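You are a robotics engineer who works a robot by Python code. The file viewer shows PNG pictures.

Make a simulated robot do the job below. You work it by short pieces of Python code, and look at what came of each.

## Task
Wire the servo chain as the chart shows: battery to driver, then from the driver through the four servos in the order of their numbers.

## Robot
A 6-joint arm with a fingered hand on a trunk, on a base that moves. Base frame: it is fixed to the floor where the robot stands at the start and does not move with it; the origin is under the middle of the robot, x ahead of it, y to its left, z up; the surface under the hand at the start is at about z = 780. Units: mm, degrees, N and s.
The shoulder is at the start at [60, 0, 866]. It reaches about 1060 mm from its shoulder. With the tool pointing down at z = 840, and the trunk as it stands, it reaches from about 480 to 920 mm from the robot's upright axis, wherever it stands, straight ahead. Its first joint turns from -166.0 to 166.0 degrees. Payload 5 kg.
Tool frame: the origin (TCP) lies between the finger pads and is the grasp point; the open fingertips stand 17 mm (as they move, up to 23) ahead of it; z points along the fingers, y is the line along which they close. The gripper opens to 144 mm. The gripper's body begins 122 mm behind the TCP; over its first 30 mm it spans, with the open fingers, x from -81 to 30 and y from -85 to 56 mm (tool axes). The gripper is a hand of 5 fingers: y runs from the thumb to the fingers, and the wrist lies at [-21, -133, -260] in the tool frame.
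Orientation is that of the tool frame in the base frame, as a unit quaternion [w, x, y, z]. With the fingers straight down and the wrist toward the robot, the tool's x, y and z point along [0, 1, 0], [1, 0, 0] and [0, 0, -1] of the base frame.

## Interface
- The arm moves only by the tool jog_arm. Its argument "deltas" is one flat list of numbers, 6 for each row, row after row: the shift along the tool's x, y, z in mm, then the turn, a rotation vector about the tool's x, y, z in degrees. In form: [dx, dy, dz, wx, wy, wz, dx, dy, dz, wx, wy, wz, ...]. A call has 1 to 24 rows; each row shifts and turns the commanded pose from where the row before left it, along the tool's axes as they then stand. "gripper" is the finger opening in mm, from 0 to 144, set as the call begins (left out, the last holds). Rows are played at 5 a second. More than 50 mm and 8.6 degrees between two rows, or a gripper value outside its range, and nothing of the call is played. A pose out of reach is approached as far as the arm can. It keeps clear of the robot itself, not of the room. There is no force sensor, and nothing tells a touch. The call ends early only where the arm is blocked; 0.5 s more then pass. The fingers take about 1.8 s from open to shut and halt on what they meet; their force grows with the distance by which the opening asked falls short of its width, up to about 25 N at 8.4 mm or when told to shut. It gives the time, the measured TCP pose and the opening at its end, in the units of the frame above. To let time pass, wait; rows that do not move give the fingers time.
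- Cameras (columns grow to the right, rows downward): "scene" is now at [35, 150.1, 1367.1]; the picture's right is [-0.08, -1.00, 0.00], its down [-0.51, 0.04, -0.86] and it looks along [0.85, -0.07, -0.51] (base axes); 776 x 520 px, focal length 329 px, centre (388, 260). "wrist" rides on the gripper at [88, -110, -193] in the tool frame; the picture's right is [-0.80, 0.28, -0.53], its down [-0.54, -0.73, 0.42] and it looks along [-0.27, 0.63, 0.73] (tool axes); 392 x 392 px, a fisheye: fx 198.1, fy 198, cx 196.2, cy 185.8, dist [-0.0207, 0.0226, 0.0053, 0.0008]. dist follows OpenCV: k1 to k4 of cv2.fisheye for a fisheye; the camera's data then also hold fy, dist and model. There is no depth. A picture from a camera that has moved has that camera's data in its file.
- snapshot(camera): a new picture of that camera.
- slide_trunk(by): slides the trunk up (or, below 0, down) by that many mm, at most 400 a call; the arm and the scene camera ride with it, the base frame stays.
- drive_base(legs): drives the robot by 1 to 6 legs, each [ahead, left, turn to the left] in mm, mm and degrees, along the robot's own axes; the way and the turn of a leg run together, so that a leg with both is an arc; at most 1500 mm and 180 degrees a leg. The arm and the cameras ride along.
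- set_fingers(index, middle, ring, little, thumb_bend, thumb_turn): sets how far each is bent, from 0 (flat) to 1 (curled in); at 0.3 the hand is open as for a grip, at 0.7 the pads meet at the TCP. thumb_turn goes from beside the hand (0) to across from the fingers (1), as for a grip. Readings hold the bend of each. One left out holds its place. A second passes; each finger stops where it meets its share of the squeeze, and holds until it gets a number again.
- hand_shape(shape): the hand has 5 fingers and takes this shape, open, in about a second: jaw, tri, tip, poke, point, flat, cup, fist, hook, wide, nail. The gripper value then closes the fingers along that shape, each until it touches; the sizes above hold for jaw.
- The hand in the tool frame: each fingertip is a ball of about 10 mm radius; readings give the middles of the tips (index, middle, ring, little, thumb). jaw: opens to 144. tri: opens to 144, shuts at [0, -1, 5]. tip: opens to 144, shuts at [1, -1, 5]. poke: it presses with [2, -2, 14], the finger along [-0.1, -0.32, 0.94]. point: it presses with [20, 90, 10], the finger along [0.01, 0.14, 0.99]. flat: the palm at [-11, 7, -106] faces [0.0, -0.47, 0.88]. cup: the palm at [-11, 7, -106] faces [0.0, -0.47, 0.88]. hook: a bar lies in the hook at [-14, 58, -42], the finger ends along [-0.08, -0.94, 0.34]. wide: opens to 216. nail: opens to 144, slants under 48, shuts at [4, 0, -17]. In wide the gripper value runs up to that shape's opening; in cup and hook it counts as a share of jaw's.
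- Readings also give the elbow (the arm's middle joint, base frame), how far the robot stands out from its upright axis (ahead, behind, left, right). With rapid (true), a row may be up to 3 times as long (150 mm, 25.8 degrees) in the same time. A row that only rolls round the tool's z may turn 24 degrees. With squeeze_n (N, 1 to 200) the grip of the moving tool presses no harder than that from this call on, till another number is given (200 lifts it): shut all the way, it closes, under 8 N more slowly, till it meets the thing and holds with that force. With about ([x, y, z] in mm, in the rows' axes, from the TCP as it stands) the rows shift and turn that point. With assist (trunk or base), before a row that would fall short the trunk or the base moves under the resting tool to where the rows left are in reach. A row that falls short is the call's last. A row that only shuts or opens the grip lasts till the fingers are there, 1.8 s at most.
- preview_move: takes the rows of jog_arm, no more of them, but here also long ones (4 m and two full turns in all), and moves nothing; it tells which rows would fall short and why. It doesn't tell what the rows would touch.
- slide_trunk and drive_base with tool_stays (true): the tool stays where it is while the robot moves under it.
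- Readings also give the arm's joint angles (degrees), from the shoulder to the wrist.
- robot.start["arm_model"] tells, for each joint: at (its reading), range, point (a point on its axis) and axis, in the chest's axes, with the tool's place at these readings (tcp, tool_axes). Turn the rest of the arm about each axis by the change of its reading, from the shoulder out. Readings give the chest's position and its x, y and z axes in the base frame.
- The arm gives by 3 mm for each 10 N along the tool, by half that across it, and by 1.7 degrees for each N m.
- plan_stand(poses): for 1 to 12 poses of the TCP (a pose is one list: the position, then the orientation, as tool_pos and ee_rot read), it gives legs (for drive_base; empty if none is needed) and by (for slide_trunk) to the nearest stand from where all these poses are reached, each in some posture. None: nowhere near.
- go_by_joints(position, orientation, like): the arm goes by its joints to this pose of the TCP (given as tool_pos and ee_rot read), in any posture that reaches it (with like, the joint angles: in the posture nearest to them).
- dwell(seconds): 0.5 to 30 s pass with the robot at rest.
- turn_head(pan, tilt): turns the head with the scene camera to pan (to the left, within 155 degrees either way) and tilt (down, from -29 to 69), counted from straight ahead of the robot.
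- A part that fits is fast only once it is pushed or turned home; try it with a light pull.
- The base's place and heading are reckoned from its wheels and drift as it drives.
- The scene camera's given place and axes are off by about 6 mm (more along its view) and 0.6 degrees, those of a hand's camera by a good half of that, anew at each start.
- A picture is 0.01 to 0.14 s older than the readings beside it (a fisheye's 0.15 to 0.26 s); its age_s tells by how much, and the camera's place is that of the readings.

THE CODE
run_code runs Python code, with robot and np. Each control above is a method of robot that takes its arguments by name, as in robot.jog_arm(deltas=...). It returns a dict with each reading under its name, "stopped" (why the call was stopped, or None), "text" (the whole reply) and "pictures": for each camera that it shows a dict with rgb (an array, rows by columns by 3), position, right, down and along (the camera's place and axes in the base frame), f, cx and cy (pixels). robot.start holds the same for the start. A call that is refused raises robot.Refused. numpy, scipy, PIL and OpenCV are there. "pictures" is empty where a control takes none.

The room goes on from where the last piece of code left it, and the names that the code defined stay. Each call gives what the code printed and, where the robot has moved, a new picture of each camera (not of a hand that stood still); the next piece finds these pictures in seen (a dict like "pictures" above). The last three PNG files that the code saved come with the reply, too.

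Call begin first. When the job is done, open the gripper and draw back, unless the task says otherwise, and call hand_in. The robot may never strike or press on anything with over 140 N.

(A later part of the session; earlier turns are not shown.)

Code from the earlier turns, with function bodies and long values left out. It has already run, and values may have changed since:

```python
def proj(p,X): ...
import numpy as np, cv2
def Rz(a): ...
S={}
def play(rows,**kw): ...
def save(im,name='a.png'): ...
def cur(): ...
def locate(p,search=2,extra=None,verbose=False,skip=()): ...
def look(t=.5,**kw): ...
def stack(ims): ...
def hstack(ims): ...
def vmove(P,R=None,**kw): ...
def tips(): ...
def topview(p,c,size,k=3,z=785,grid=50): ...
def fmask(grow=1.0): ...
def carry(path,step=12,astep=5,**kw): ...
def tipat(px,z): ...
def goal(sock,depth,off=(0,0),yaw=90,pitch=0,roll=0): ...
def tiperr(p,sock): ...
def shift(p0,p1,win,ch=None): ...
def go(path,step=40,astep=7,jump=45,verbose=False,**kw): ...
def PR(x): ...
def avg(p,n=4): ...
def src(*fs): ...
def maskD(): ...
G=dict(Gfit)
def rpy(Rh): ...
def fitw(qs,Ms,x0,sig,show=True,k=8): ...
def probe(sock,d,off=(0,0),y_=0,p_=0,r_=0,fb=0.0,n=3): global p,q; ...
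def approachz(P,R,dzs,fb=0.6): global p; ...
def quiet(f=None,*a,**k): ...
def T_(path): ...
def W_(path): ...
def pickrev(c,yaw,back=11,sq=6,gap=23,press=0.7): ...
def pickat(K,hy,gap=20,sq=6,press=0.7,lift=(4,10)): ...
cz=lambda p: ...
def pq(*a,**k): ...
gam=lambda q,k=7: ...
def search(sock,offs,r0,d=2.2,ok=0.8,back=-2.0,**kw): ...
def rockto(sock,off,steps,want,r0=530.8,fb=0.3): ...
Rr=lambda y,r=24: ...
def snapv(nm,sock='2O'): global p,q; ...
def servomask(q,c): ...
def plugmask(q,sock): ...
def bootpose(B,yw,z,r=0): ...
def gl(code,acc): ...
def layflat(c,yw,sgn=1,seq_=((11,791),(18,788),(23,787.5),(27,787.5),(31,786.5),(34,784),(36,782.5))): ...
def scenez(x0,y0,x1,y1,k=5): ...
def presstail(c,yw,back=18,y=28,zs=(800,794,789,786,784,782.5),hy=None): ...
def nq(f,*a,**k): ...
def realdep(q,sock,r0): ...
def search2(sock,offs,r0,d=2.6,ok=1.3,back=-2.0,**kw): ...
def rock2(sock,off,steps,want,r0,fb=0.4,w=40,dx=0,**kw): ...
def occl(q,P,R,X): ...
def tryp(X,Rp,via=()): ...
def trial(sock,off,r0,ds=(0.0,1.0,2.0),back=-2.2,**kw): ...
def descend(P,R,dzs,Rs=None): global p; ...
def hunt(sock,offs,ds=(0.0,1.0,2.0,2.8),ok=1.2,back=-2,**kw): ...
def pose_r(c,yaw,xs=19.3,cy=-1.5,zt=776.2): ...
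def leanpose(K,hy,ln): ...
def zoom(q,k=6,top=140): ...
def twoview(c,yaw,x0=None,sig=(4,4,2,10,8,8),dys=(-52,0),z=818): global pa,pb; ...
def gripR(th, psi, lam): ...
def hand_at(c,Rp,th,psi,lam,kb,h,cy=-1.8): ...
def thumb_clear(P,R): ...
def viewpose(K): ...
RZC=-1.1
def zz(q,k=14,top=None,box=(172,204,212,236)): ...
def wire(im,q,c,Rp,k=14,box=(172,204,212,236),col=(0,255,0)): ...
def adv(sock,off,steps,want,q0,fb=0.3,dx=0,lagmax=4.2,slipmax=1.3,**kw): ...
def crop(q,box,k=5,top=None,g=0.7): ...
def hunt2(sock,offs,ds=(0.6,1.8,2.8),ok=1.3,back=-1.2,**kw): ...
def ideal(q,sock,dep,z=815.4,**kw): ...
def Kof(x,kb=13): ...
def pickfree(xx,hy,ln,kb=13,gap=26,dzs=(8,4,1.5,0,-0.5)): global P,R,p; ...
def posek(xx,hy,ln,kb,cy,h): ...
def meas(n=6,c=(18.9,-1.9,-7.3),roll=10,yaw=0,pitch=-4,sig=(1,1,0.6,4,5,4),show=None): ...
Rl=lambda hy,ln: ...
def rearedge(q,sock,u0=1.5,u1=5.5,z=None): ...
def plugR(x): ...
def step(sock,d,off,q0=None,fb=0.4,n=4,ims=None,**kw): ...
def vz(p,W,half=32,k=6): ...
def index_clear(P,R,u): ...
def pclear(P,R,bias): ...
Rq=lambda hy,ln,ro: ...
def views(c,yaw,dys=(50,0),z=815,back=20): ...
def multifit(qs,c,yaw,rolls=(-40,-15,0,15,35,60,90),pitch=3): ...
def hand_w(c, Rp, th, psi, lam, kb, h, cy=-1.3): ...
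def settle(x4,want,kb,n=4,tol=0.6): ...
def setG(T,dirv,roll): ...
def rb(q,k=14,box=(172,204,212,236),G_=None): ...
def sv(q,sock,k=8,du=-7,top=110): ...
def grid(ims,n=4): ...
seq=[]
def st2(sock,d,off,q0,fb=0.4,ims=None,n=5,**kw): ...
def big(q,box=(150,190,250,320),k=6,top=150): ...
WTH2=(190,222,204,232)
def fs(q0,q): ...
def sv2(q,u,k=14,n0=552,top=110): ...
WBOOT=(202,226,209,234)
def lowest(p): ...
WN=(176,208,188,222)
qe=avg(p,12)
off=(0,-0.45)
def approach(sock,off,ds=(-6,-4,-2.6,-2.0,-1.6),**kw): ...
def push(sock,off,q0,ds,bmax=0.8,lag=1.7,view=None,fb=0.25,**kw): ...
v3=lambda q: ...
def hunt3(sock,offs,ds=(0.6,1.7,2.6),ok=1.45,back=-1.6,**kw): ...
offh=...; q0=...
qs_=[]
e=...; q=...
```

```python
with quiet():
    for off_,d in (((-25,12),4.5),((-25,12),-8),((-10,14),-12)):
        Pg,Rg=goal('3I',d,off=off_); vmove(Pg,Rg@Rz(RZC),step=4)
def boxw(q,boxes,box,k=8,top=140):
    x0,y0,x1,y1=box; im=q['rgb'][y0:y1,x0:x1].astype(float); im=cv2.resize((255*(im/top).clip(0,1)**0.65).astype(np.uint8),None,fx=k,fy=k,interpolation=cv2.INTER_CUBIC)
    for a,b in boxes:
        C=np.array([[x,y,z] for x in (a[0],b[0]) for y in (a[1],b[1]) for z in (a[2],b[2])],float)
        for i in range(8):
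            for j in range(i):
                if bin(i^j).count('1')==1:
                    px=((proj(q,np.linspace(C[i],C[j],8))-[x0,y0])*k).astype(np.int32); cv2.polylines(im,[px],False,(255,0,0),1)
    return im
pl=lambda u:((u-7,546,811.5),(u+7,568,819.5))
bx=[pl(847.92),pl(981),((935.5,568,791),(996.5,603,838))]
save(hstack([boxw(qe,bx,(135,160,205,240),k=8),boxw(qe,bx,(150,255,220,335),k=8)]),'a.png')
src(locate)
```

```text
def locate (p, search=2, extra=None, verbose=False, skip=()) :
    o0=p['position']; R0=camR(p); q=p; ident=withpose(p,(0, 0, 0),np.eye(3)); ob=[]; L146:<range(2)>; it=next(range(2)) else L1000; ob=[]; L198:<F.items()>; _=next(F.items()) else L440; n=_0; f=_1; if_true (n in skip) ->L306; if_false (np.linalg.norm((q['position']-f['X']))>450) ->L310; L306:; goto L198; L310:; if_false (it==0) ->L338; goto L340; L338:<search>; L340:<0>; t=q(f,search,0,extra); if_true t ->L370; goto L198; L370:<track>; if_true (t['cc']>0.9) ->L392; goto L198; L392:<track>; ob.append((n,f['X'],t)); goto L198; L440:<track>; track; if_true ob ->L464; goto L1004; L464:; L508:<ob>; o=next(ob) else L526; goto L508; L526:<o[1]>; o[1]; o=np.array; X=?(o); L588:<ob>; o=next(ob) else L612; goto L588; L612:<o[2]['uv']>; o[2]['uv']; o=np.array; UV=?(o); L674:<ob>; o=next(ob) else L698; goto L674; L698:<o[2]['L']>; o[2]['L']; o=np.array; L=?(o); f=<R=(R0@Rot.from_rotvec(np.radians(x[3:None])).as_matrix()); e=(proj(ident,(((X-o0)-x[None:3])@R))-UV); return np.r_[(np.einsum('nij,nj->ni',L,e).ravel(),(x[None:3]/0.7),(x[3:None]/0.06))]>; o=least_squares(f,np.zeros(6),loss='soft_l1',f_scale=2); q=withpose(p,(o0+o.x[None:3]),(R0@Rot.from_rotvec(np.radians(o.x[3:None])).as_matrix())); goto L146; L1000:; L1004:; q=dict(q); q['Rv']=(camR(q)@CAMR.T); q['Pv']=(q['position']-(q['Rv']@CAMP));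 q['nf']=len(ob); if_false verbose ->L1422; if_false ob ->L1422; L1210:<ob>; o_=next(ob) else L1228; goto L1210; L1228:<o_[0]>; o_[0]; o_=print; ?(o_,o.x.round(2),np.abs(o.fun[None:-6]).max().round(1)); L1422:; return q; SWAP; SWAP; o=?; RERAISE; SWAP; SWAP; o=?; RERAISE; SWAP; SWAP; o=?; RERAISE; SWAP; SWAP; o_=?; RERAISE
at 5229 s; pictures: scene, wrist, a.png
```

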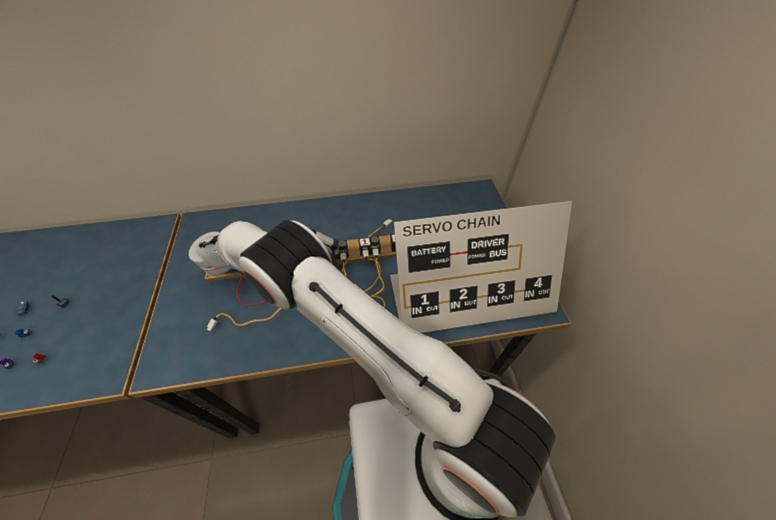

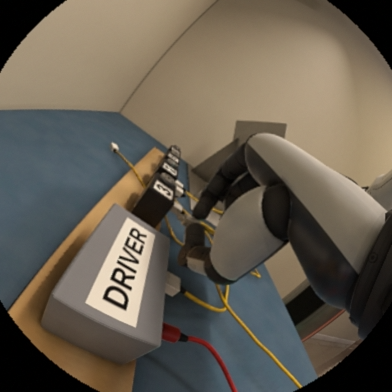

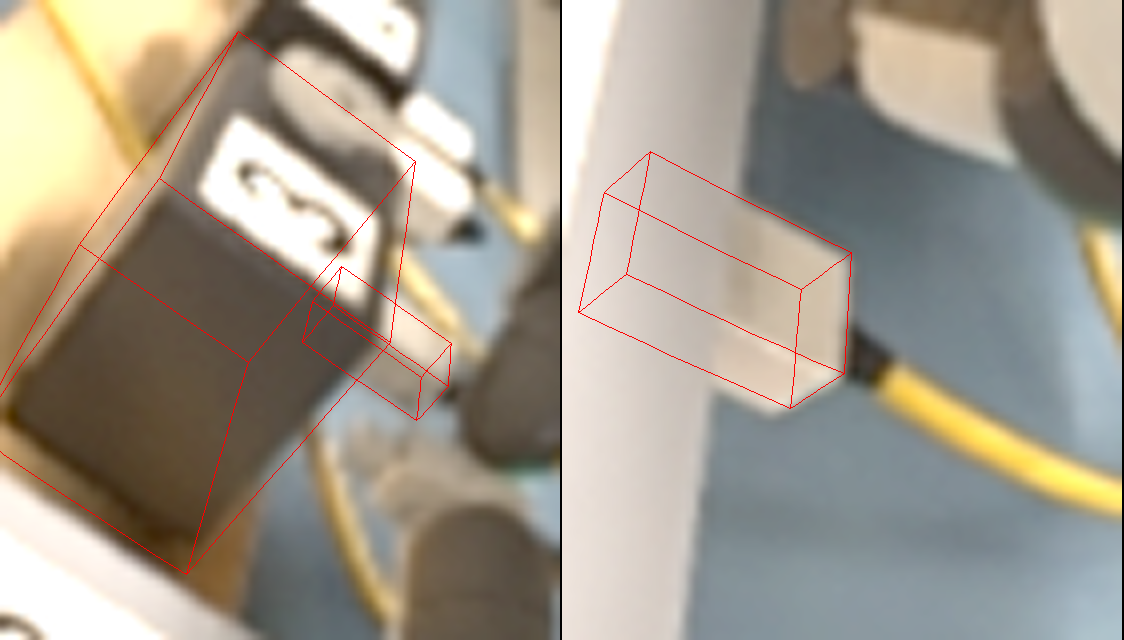

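```python
with quiet(): ok=carry([((925,480,858),Rq(80,4,-25)),((900,425,840),Rq(55,8,0))],step=9,astep=4)
sh=[]; Q=[]
for P_,R_ in [((880,395,806),Rq(33,8,11)),((880,395,806),Rq(20,18,4)),((885,400,806),Rq(48,14,14))]:
    with quiet(): ok=carry([(P_,R_)],step=8,astep=4)
    if not ok: print('refused'); continue
    q_,Gf,c_,R_=meas(n=10,show=sh,c=(19.2,-0.8,-6.0),roll=-35,yaw=-2,pitch=0,sig=(1.5,1,0.3,8,4,5)); Q.append(q_)
save(stack(sh),'c.png')
```

```text
  hand [ 0.8  -0.85 -0.08  2.24  2.72  3.72] tip [26.94 -1.74 -5.29] px [178.47 215.87] [183.73 218.68] rms 4.9 con 49
   c [19.95 -1.37 -5.43] rpy [-37.3   1.7   2.7] gap 6.3 ([5.2, 13.0, -15.9], [4.1, -14.3, -18.1], 6.3) Pv [878.  397.9 803.7] 1
  hand [ 2.1   1.04 -0.08 -8.12 -6.84 11.73] tip [ 27.87  -4.   -10.98] px [179.46 215.55] [184.2  218.59] rms 5.9 con 20
   c [21.02 -3.4  -9.68] rpy [-26.1   9.2  -7.4] gap 6.3 ([3.8, 13.0, -16.1], [4.1, -14.3, -18.1], 6.3) Pv [879.  398.3 806.3] 0
  hand [ 0.98 -0.15  0.06  2.43  1.66  4.88] tip [27.14 -2.35 -6.41] px [178.59 215.92] [183.81 218.77] rms 4.1 con 28
   c [20.15 -1.95 -6.36] rpy [-37.5   2.8   1.7] gap 6.3 ([3.8, 13.0, -16.1], [4.1, -14.3, -18.1], 6.3) Pv [883.1 402.5 805.9] 0
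at 5240 s; pictures: scene, wrist, c.png
```

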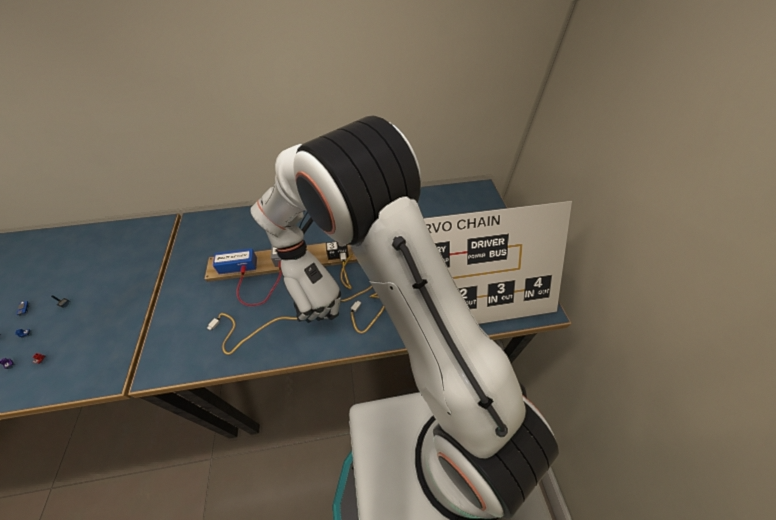

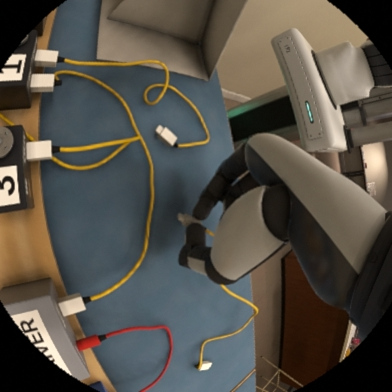

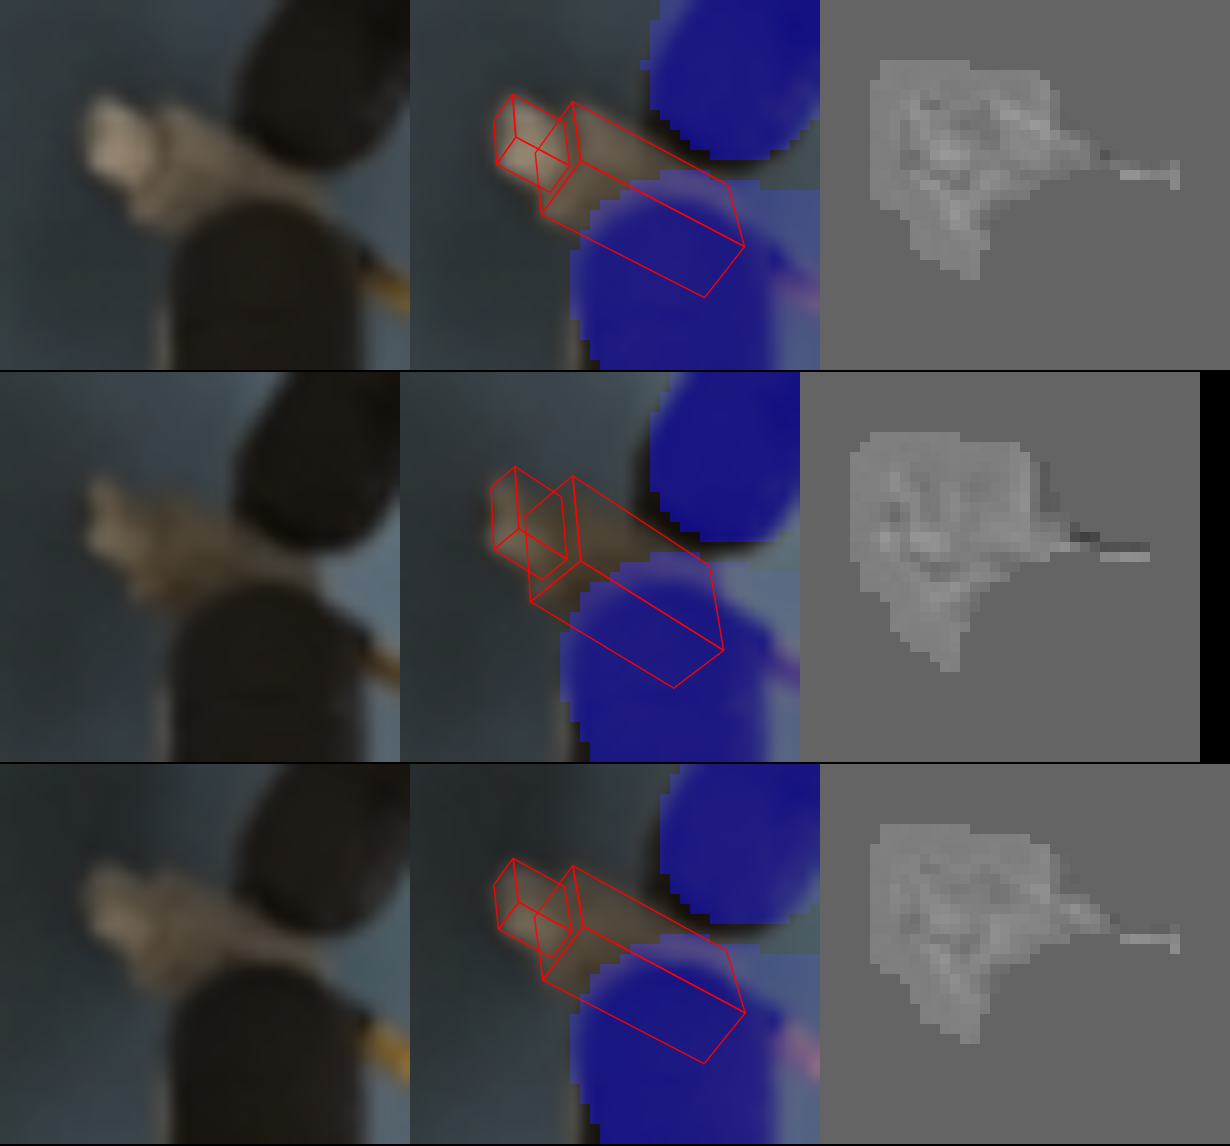

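```python
setG(tipat((178.52,215.88),-5.9),(1,-0.035,0.013),-37); print(G['T'])
Pg,Rg=goal('3I',-8,off=(0,-0.55))
print(pclear(*goal('3I',6.9,off=(0,-0.55)),np.array([0,-10,5.])),(goal('3I',6.9)[0]+Rg@np.array([3,-55,-18])).round(1))
with quiet(): ok=carry([((915,445,862),Rq(70,6,-15)),(Pg+[-5,-35,45],Rg),(Pg+[0,-8,25],Rg)],step=9,astep=4)
p=look(); S['bias']=p['Pv']-S['cmd'][0]; print(ok,p['nf'])
with quiet(): ok=descend(Pg,Rg@Rz(RZC),(12,4,1,0))
qe=avg(look(),8); ref=qe
def sweep(sock,pts,d=2.6,hit=2.0,q0=None,**kw):
    for off in pts:
        Pg,Rg=goal(sock,d,off=off,**kw)
        with quiet(): vmove(Pg,Rg@Rz(RZC),step=0.5); p=look(0.3)
        seq.append(p); e=tiperr(p,sock); b_=shift(q0,avg(p,2),WBOOT)
        print('(%.1f %.1f) [%.1f %.1f %.1f] b%s'%(*off,*e,b_.round(1)),S['r']['finger_gap'])
        if e[1]>hit or np.hypot(*b_)>2.2 or S['r']['finger_gap']<5: return off
    return None
q0=approach('3I',(2,-1.55))
pts=[(2,-1.55)]+[(u,-0.55-0.5*u) for u in np.arange(1.4,-3.1,-0.6)]
offh=sweep('3I',pts,q0=q0); print(offh)
q=avg(seq[-1],8); save(hstack([sv2(qe,944,k=10,n0=556),sv2(q0,944,k=10,n0=556),sv2(q,944,k=10,n0=556)]),'a.png')
```

```text
[27.07743096 -2.06133105 -5.9       ]
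(np.float64(0.0), {'board': (3, 'knuckles')}) [901.  552.5 792.9]
True 5
at [ 2.36 -2.28 -1.13]
Traceback (most recent call last):
  File "code710", line 18, in <module>
    offh=sweep('3I',pts,q0=q0); print(offh)
  File "code710", line 11, in sweep
    with quiet(): vmove(Pg,Rg@Rz(RZC),step=0.5); p=look(0.3)
                                                   ~~~~^^^^^
  File "code20", line 3, in rest
    upd(robot.dwell(seconds=t)); return snap(cam)
        ~~~~~~~~~~~^^^^^^^^^^^
Refused: 0.3 is not a number from 0.5 to 30
at 5259 s; pictures: scene, wrist
```

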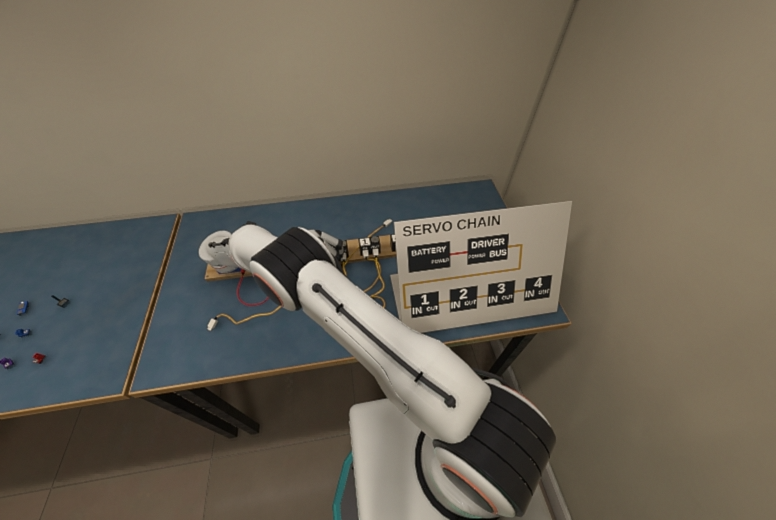

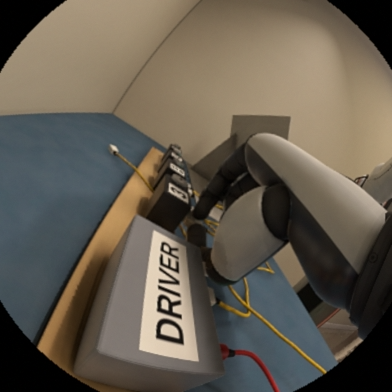

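```python
def sweep(sock,pts,d=2.6,hit=2.0,q0=None,**kw):
    for off in pts:
        with quiet(): e=probe(sock,d,off=off,fb=0,n=1,**kw)
        b_=shift(q0,avg(seq[-1],2),WBOOT)
        print('(%.1f %.1f) [%.1f %.1f %.1f] b%s'%(*off,*e,b_.round(1)),S['r']['finger_gap'],seq[-1]['nf'])
        if e[1]>hit or np.hypot(*b_)>2.2 or S['r']['finger_gap']<5: return off
    return None
print(tiperr(look(),'3I').round(2))
q0=approach('3I',(2,-1.55),ds=(-1,-2.5,-2,-1.5),y_=2)
offh=sweep('3I',pts,q0=q0,y_=2); print(offh)
q=avg(seq[-1],8); save(hstack([sv2(qe,944,k=10,n0=556),sv2(q0,944,k=10,n0=556),sv2(q,944,k=10,n0=556)]),'a.png')
```

```text
[ 2.31  2.13 -1.12]
at [ 1.99 -1.58 -1.68]
(2.0 -1.6) [2.6 2.2 -1.2] b[0.1 0.2] 2.3 3
(2, -1.55)
at 5266 s; pictures: scene, wrist, a.png
```

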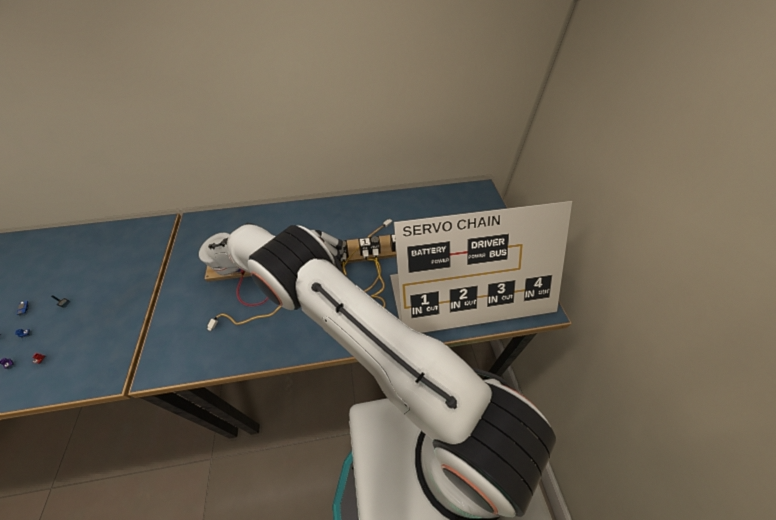

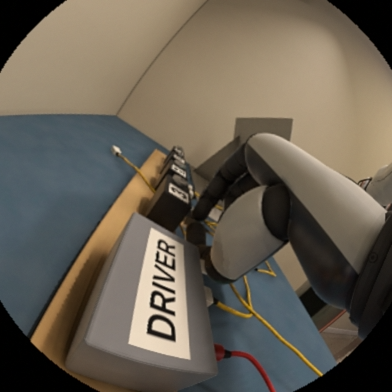

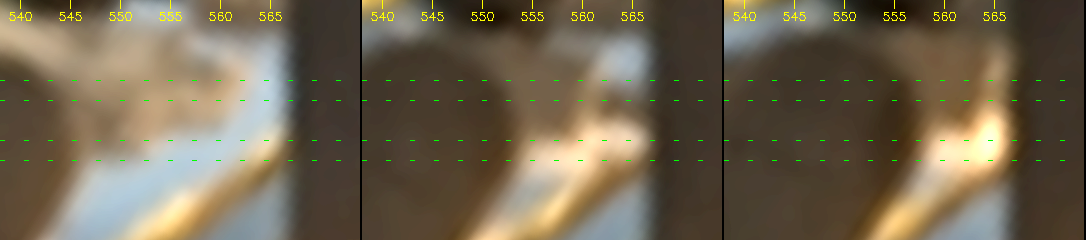

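```python
with quiet():
    for d in (-2,-10,-25): Pg,Rg=goal('3I',d,off=(0,0)); vmove(Pg,Rg,step=4)
print(S['r']['finger_gap'])
q=avg(look(),5); a=zoom(q,k=6,top=120)
with quiet():
    vmove((925,480,812),Rq(80,4,-20),step=8,astep=3); vmove((895,410,806),Rq(55,8,0),step=8,astep=3); vmove((880,395,800),Rq(33,8,11),step=8,astep=3)
q=avg(look(),8); print(S['r']['finger_gap'],tips())
save(hstack([a,zoom(q,k=6,top=140)]),'a.png')
```

```text
3.2
1.8 ([4.4, 10.6, -14.9], [4.3, -13.0, -18.3], 1.8)
at 5277 s; pictures: scene, wrist, a.png
```

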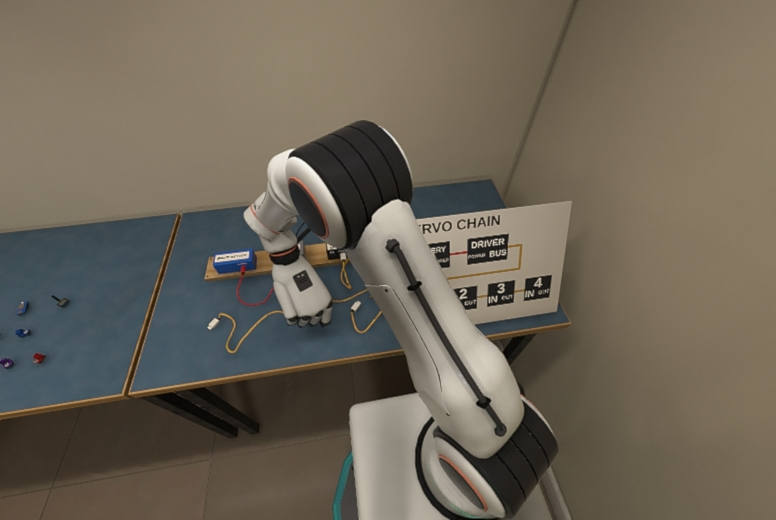

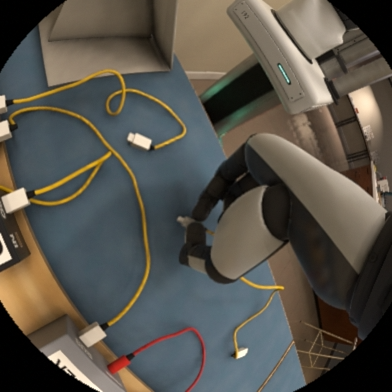

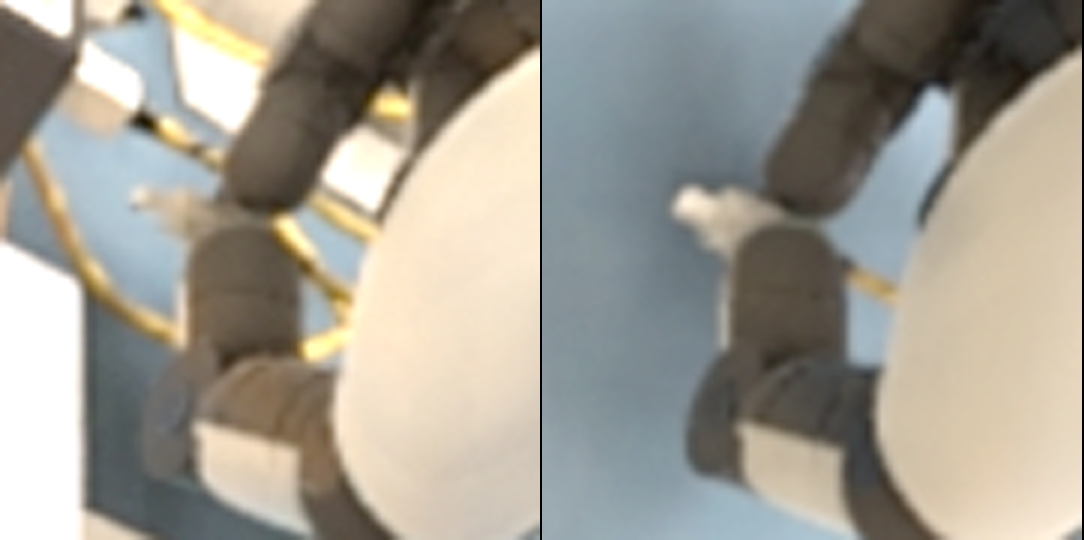

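```python
p=look(); S['bias']=p['Pv']-S['cmd'][0]
R_=Rq(40,4,-9); P_=np.array([890,385,783.0])
ok=descend(P_,R_,(10,4,1.5,0))
ims=[cz(look())]
with quiet():
    play([[0]*6]*2,gripper=9,squeeze_n=6); ims.append(cz(look())); play([[0]*6]*2,gripper=20,squeeze_n=200); play([[0]*6]*2,gripper=30); ims.append(cz(look()))
    vmove(P_+[0,0,8],R_,step=3); vmove(P_+[-5,-5,35],Rq(40,0,0),step=6)
p=look(); q=avg(p,4); ims.append(cz(p))
save(hstack(ims),'a.png'); save(topview(q,(890,390),(120,100),k=6),'b.png')
```

```text
10 [ 0.8  -0.48 -0.19] [-0.07  0.17 -1.24] 0 1.7
4 [-1.06  1.17  1.97] [-0.09  0.19 -1.2 ] 0 1.6
1.5 [-0.65 -0.28  0.77] [-0.06  0.15 -1.19] 0 2.5
0 [-0.64 -0.89  1.21] [ 0.02  0.22 -1.23] 0 2.0
at 5293 s; pictures: scene, wrist, a.png, b.png
```

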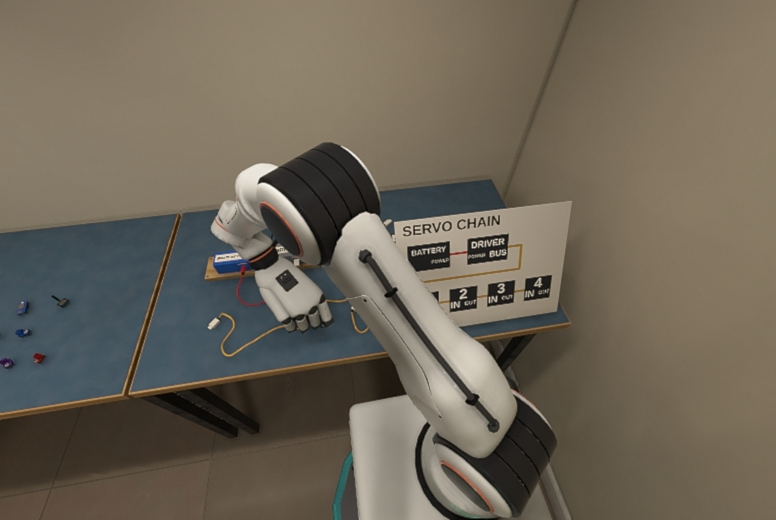

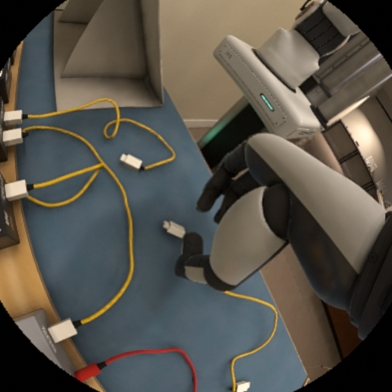

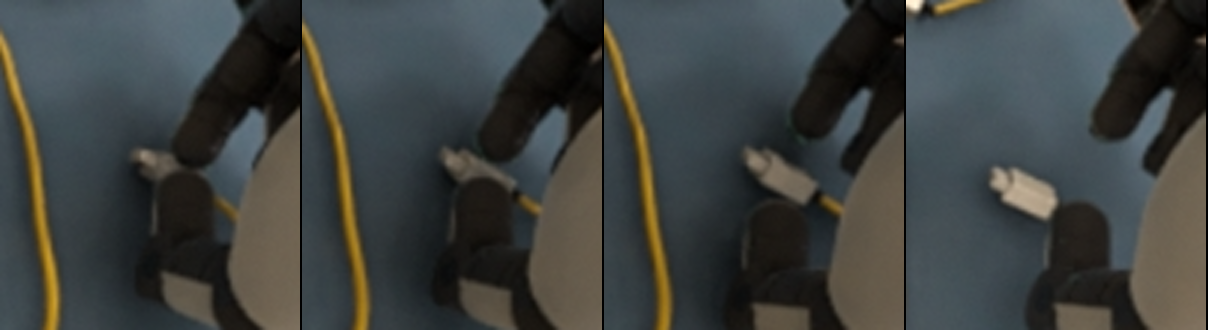

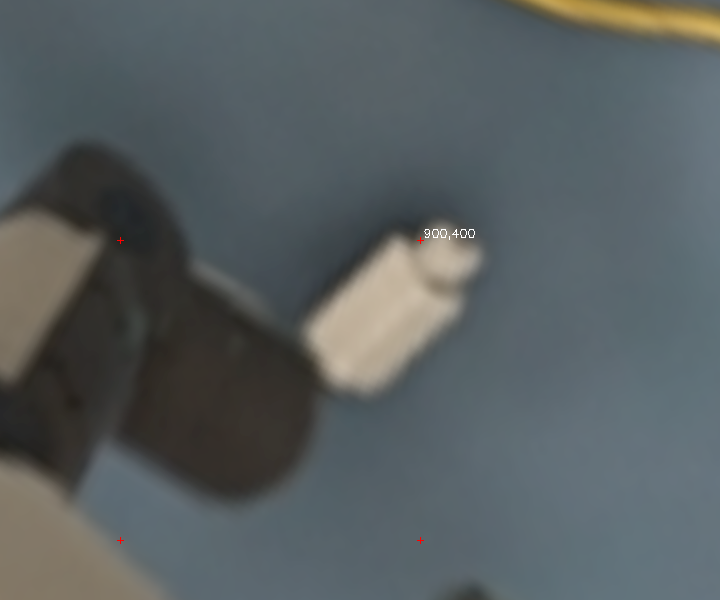

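```python
qs=views((902,395),45,dys=(45,0),back=14)
x1=multifit(qs,(902,395),45,rolls=(0,25,45))
def flatpose(x,kb=15,h=8.3,zK=None,lean=0,psi=1.5,cy=-1.2):
    K=Kof(x,kb); 
    if zK is not None: K[2]=zK
    R_=Rl(x[3]+psi,lean); return K-R_@np.array([3.7,cy,-h]),R_
P1,R1=flatpose(x1,h=7.5,lean=2)
with quiet(): vmove(P1+[0,0,24],R1,step=8,astep=4,gripper=23,squeeze_n=200)
p=look(); S['bias']=p['Pv']-S['cmd'][0]
with quiet(): ok=descend(P1,R1@Rz(RZC),(14,8,4,1.5))
x4,p,q0=settle(x1,(3.7,-1.0,-7.6),15,n=3,tol=0.8)
ims=[zz(q0,k=6,box=(174,200,214,240))]
with quiet(): play([[0]*6],gripper=16,squeeze_n=2); play([[0]*6]*3,gripper=0,squeeze_n=2)
p=look(); ims.append(zz(avg(p,3),k=6,box=(174,200,214,240))); print(p['Pv'].round(1),tips())
Pc=S['cmd'][0]+S['bias']; Rc=S['cmd'][1]; z0=p['Pv'][2]
for dz in (1.5,3,4.2,5.2,6.2):
    with quiet(): vmove(Pc-[0,0,dz],Rc,step=1); p=look()
    ims.append(zz(avg(p,3),k=6,box=(174,200,214,240))); print(dz,p['Pv'].round(1),tips())
    if p['Pv'][2]<775.2 or (p['Pv'][2]-(z0-dz))>1.8: break
save(grid(ims,4),'a.png')
```

```text
0 [901.6 396.1 786.7  41.9   5.4   9.4] 677.3
25 [901.6 396.1 786.8  42.5   4.5   9.8] 676.3
45 [901.5 396.3 784.8  42.7   1.3  35.5] 532.8
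K [ 3.8 -0.7 -5.1] [-31.9   0.5  -1.3] [902.3 394.7 784.8  43.7   0.8  32. ] ([3.7, 22.0, -16.2], [2.6, -23.5, -18.0], 23.7)
K [ 3.7 -0.4 -7.1] [-31.9   2.6  -0.9] [902.1 396.9 784.8  45.6   0.1  32.1] ([3.7, 22.0, -16.2], [2.6, -23.5, -18.0], 23.7)
[889.  383.2 778.2] ([3.5, 15.2, -15.6], [2.9, -16.3, -17.8], 10.4)
1.5 [889.1 383.2 777.6] ([3.5, 15.2, -15.6], [2.9, -16.3, -17.8], 11.1)
3 [889.1 383.1 777.1] ([3.7, 15.5, -16.5], [2.9, -16.3, -17.8], 11.9)
at 5312 s; pictures: scene, wrist, f.png, a.png
```

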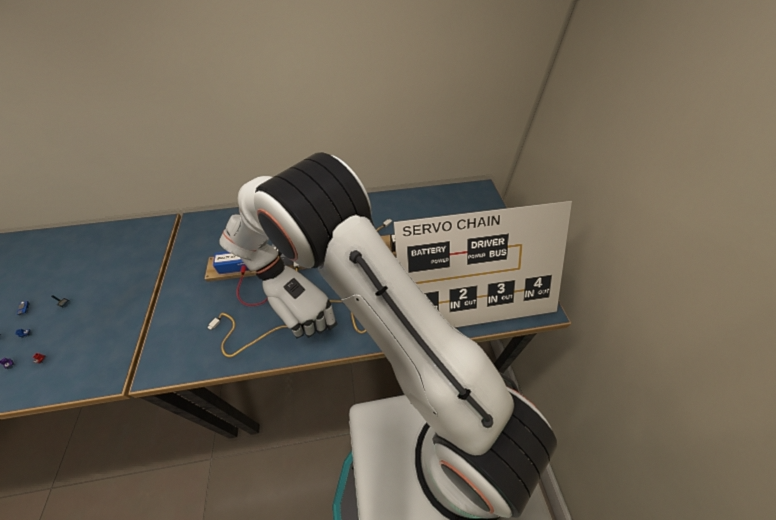

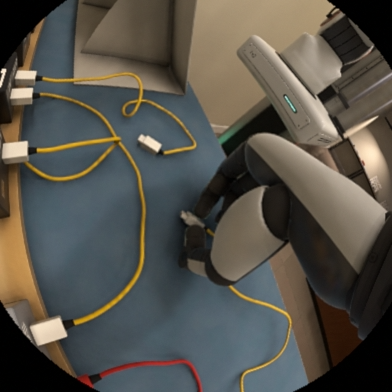

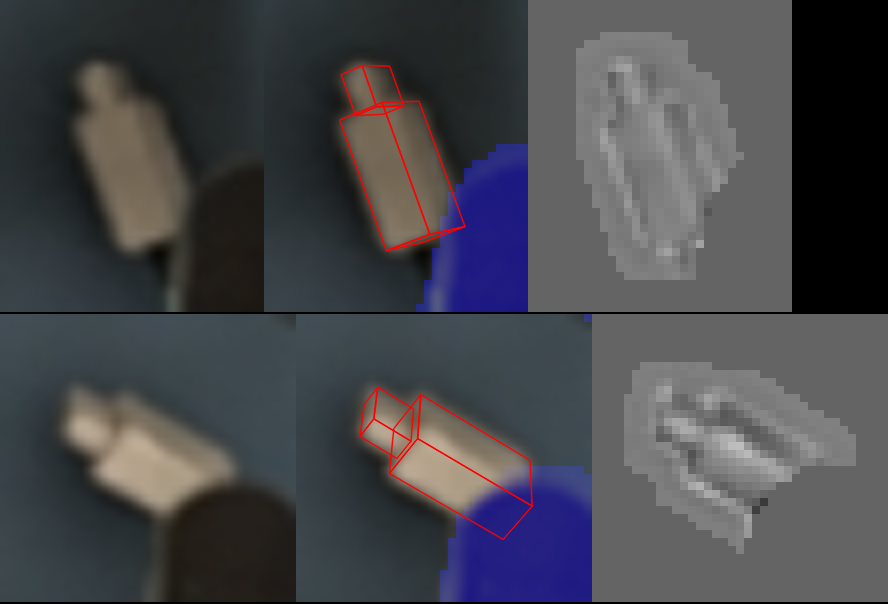

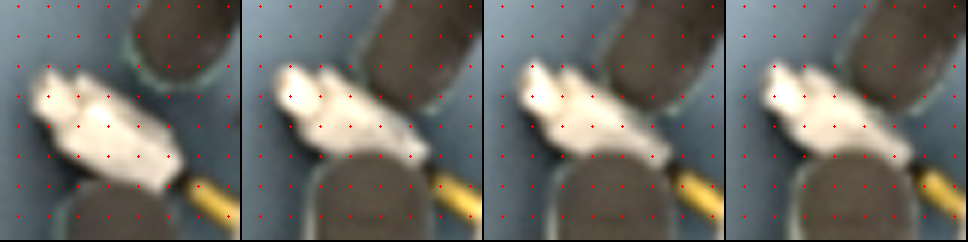

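```python
with quiet():
    vmove(Pc,Rc,step=2); play([[0]*6]*2,gripper=20,squeeze_n=200); play([[0]*6]*2,gripper=28); vmove(Pc+[0,0,10],Rc,step=3); vmove(Pc+[0,0,60],Rc,step=10)
    ok=go([(np.array((760,400,860))-S['bias'],Rl(110,0)),(np.array((660,430,835))-S['bias'],Rl(185,0))],step=25,astep=7)
p=look(); q=avg(p,4); print(ok,p['nf'],p['Pv']); S['bias']=p['Pv']-S['cmd'][0]
save(topview(q,(680,400),(260,200),k=4),'a.png')
for hy in (190,200,210,220,230):
    print(hy,[ln for ln in (0,5,10,15,20) if W_([(np.array((640,410,790))-S['bias'],Rl(hy,ln))])[0]])
```

```text
True 1 [662.97458967 436.2044731  835.69142784]
190 [0, 5, 10, 15, 20]
200 [0, 5, 10, 15, 20]
210 [0, 5, 10, 15, 20]
220 [0, 5, 10, 15, 20]
230 [5, 10, 15, 20]
at 5324 s; pictures: scene, wrist, a.png
```

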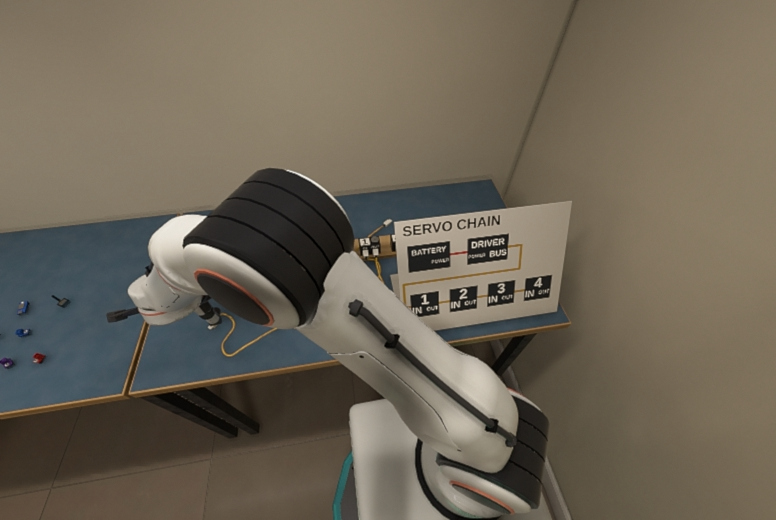

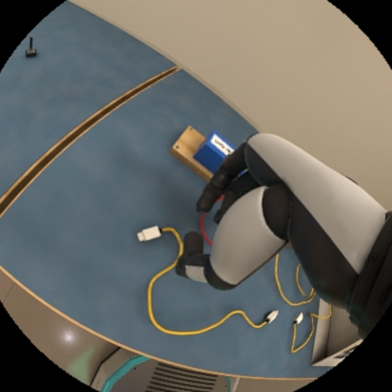

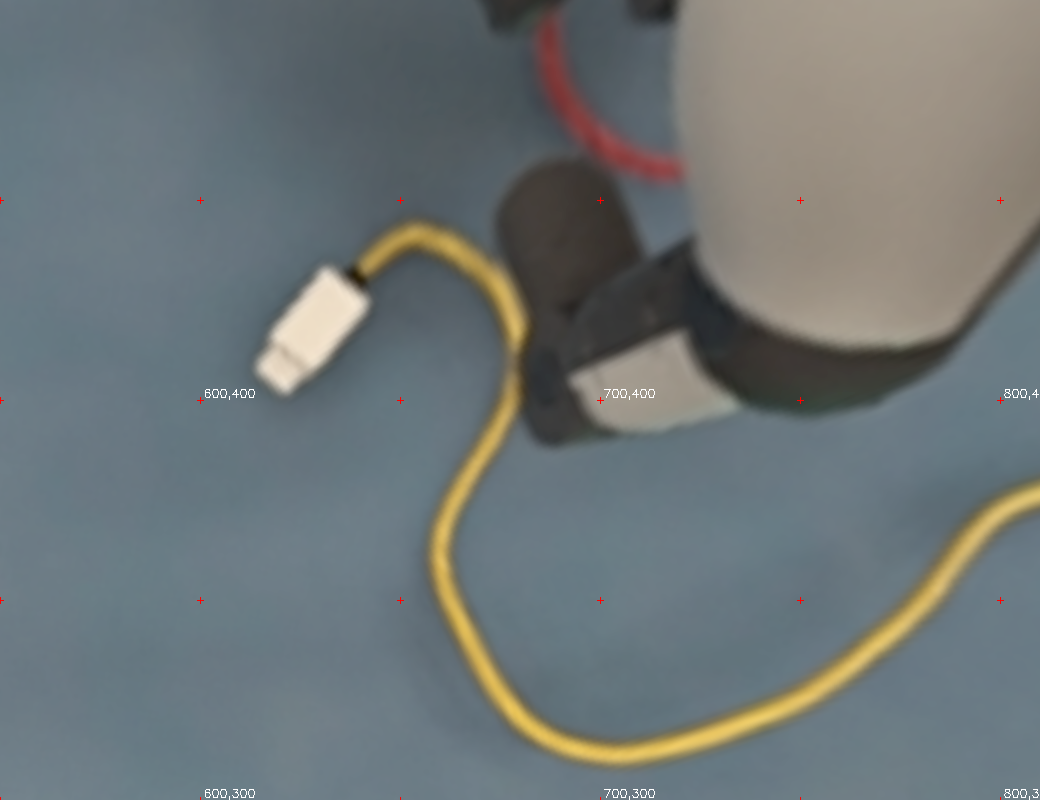

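```python
qs=views((622,410),227,dys=(-50,-5),back=16,z=818)
x1=multifit(qs,(622,410),227,rolls=(-20,0,20),pitch=5)
```

```text
-20 [623.6 411.8 778.7 230.2   6.6  -5.2] 539.1
0 [623.6 411.7 778.8 229.4   6.7   2.6] 492.9
20 [623.6 411.7 778.7 229.4   6.7   2.6] 492.9
at 5329 s; pictures: scene, wrist, f.png
```

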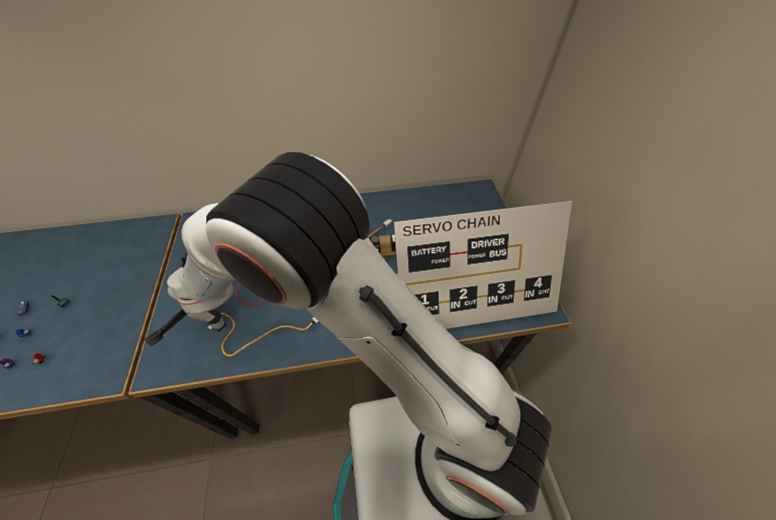

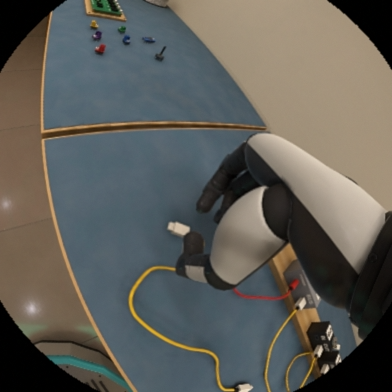

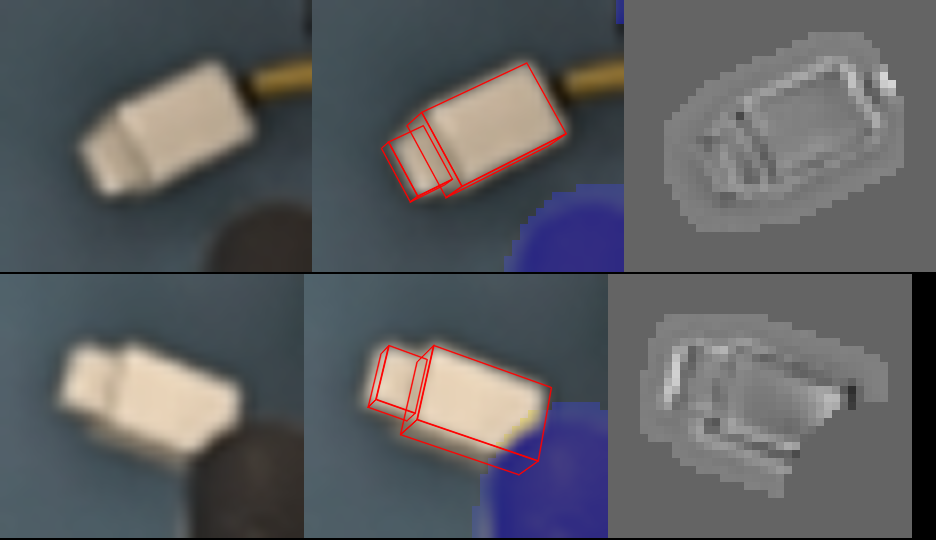

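```python
x1,im_=fitw([qs[-1]],[fmask(2)],(622,410,783.2,228,4,0),(4,4,0.1,5,4,4))
P1,R1=hand_at(x1[:3],plugR([0,0,0,x1[3],x1[4],0]),0,1,3,15,8.3,-1.2)
print(W_([(P1+[0,0,25]-S['bias'],R1),(P1-S['bias'],R1)]))
with quiet(): vmove(P1+[0,0,24],R1,step=8,astep=4,gripper=23,squeeze_n=200)
p=look(); S['bias']=p['Pv']-S['cmd'][0]
with quiet(): ok=descend(P1,R1@Rz(RZC),(16,11,8))
q=avg(look(),4); x1,im_=fitw([q],[fmask(2)],x1,(3,3,0.1,4,3,3)); print(q['nf'])
P1,R1=hand_at(x1[:3],plugR([0,0,0,x1[3],x1[4],0]),0,1,3,15,8.3,-1.2)
ok=descend(P1,R1@Rz(RZC),(6,4))
z0=cur()[0][2]-S['cmd'][0][2]
for dz in (2.5,1.3,0.3,-0.7,-1.7):
    with quiet(): vmove(P1+[0,0,dz],R1@Rz(RZC),step=1.5); p=look()
    lag=cur()[0][2]-S['cmd'][0][2]-z0; print(dz,(p['Pv']-P1).round(2),'lag %.2f'%lag,p['nf'],tips())
    if lag>1.2 or (p['Pv'][2]-P1[2])<-0.3: break
q0=avg(p,4); x4,im_=fitw([q0],[fmask(2)],x1,(3,3,0.1,3,2,3))
print('K',(p['Rv'].T@(Kof(x4,15)-p['Pv'])).round(1), rpy(p['Rv'].T@plugR(x4)).round(1))
save(zoom(q0,k=5,top=200),'a.png'); save(stack(im_),'f.png')
```

```text
[623.42 408.19 783.2  230.34   1.09   0.02] cost 58.5 485
(False, 0.0, {})
[621.43 410.9  783.21 230.19   1.91  -0.28] cost 107.4 576
3
6 [ 0.22 -1.13  0.6 ] [-0.39 -0.27 -1.18] 2 23.5
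4 [ 0.36  0.94 -0.32] [-0.34 -0.3  -1.25] 3 23.5
2.5 [-0.8  -0.75  2.33] lag -1.33 3 ([4.4, 21.4, -15.8], [2.5, -21.9, -17.3], 23.5)
1.3 [-1.3  -0.65  1.37] lag -0.53 3 ([4.4, 21.4, -15.8], [2.5, -21.9, -17.3], 23.5)
0.3 [-1.22 -0.58  1.36] lag 0.47 3 ([4.4, 21.4, -15.8], [2.5, -21.9, -17.3], 23.5)
-0.7 [ 0.55  0.9  -0.35] lag 1.37 3 ([2.7, 22.3, -16.4], [2.5, -21.9, -17.3], 23.7)
[621.97 411.45 783.2  229.99   2.45   0.19] cost 122.4 592
K [ 4.  -1.6 -8.8] [ 0.4 -1.  -2.3]
at 5341 s; pictures: scene, wrist, a.png, f.png
```

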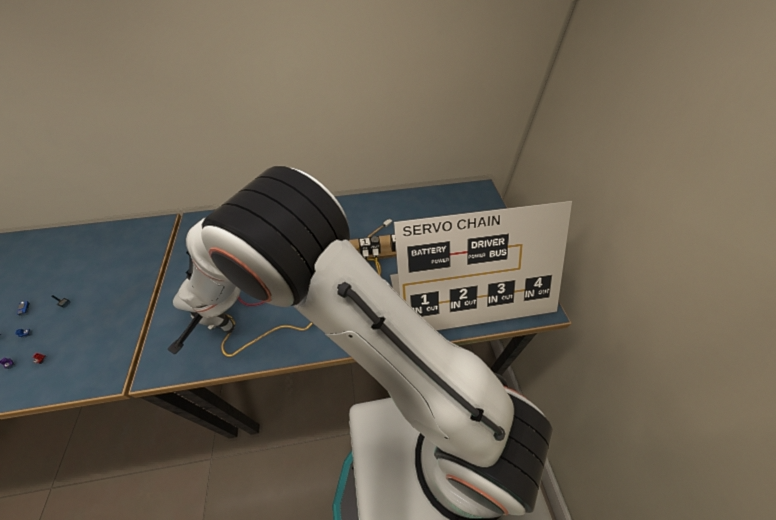

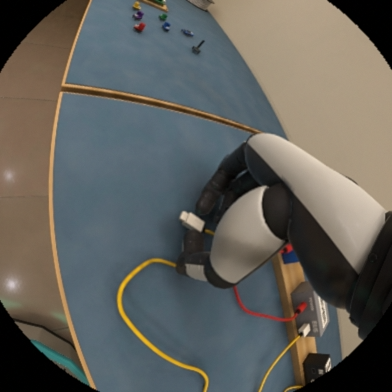

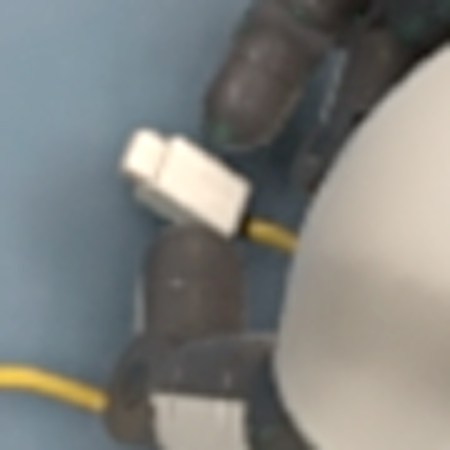

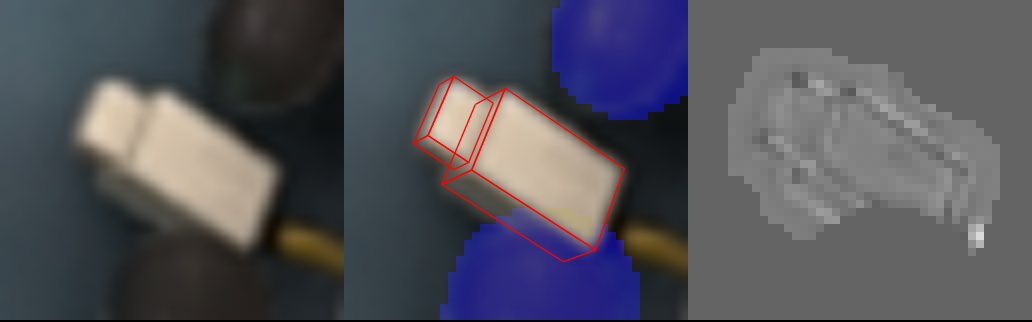

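```python
with quiet(): play([[0]*6],gripper=17,squeeze_n=6); play([[0]*6]*3,gripper=0,squeeze_n=6); play([[0]*6]*3,gripper=0,squeeze_n=10)
p=look(); qa=avg(p,5); print(tips())
x6,im_=fitw([qa],[maskD()],x4,(2,2,0.1,3,0.5,0.5))
print('K',(p['Rv'].T@(Kof(x6,15)-p['Pv'])).round(1),'tip',(p['Rv'].T@(Kof(x6,-7)-p['Pv'])).round(1), rpy(p['Rv'].T@plugR(x6)).round(1))
Pc=S['cmd'][0]+S['bias']; Rc=S['cmd'][1]
with quiet(): vmove(Pc+[0,0,8],Rc,step=3); vmove(Pc+[0,0,30],Rc,step=6)
sh=[]; qb,Gf,c_,R_=meas(n=8,show=sh,c=(19,-1.2,-8.8),roll=0,yaw=0,pitch=-2,sig=(1,1,0.3,4,3,4))
print(shift(qa,qb,WN).round(2))
save(hstack([zz(qa,k=14),zz(qb,k=14)]),'b.png'); save(sh[0],'c.png')
```

```text
([3.9, 16.1, -15.8], [2.7, -15.2, -18.1], 9.9)
[620.88 412.08 783.2  229.4    2.24   0.99] cost 253.3 441
K [ 3.8 -0.6 -9. ] tip [ 25.8   0.  -10. ] [-0.5 -1.6 -2.6]
  hand [-0.02 -0.55  0.19  3.6  -2.51 -0.93] tip [ 25.91  -0.25 -10.21] px [181.73 213.92] [186.58 217.31] rms 9.2 con 138
   c [18.93 -0.38 -9.66] rpy [-3.6 -0.7 -4.5] gap 9.4 ([3.9, 16.1, -15.8], [2.7, -15.2, -18.1], 9.4) Pv [632.6 426.6 804.1] 3
[-0.35  0.08]
at 5347 s; pictures: scene, wrist, b.png, c.png
```

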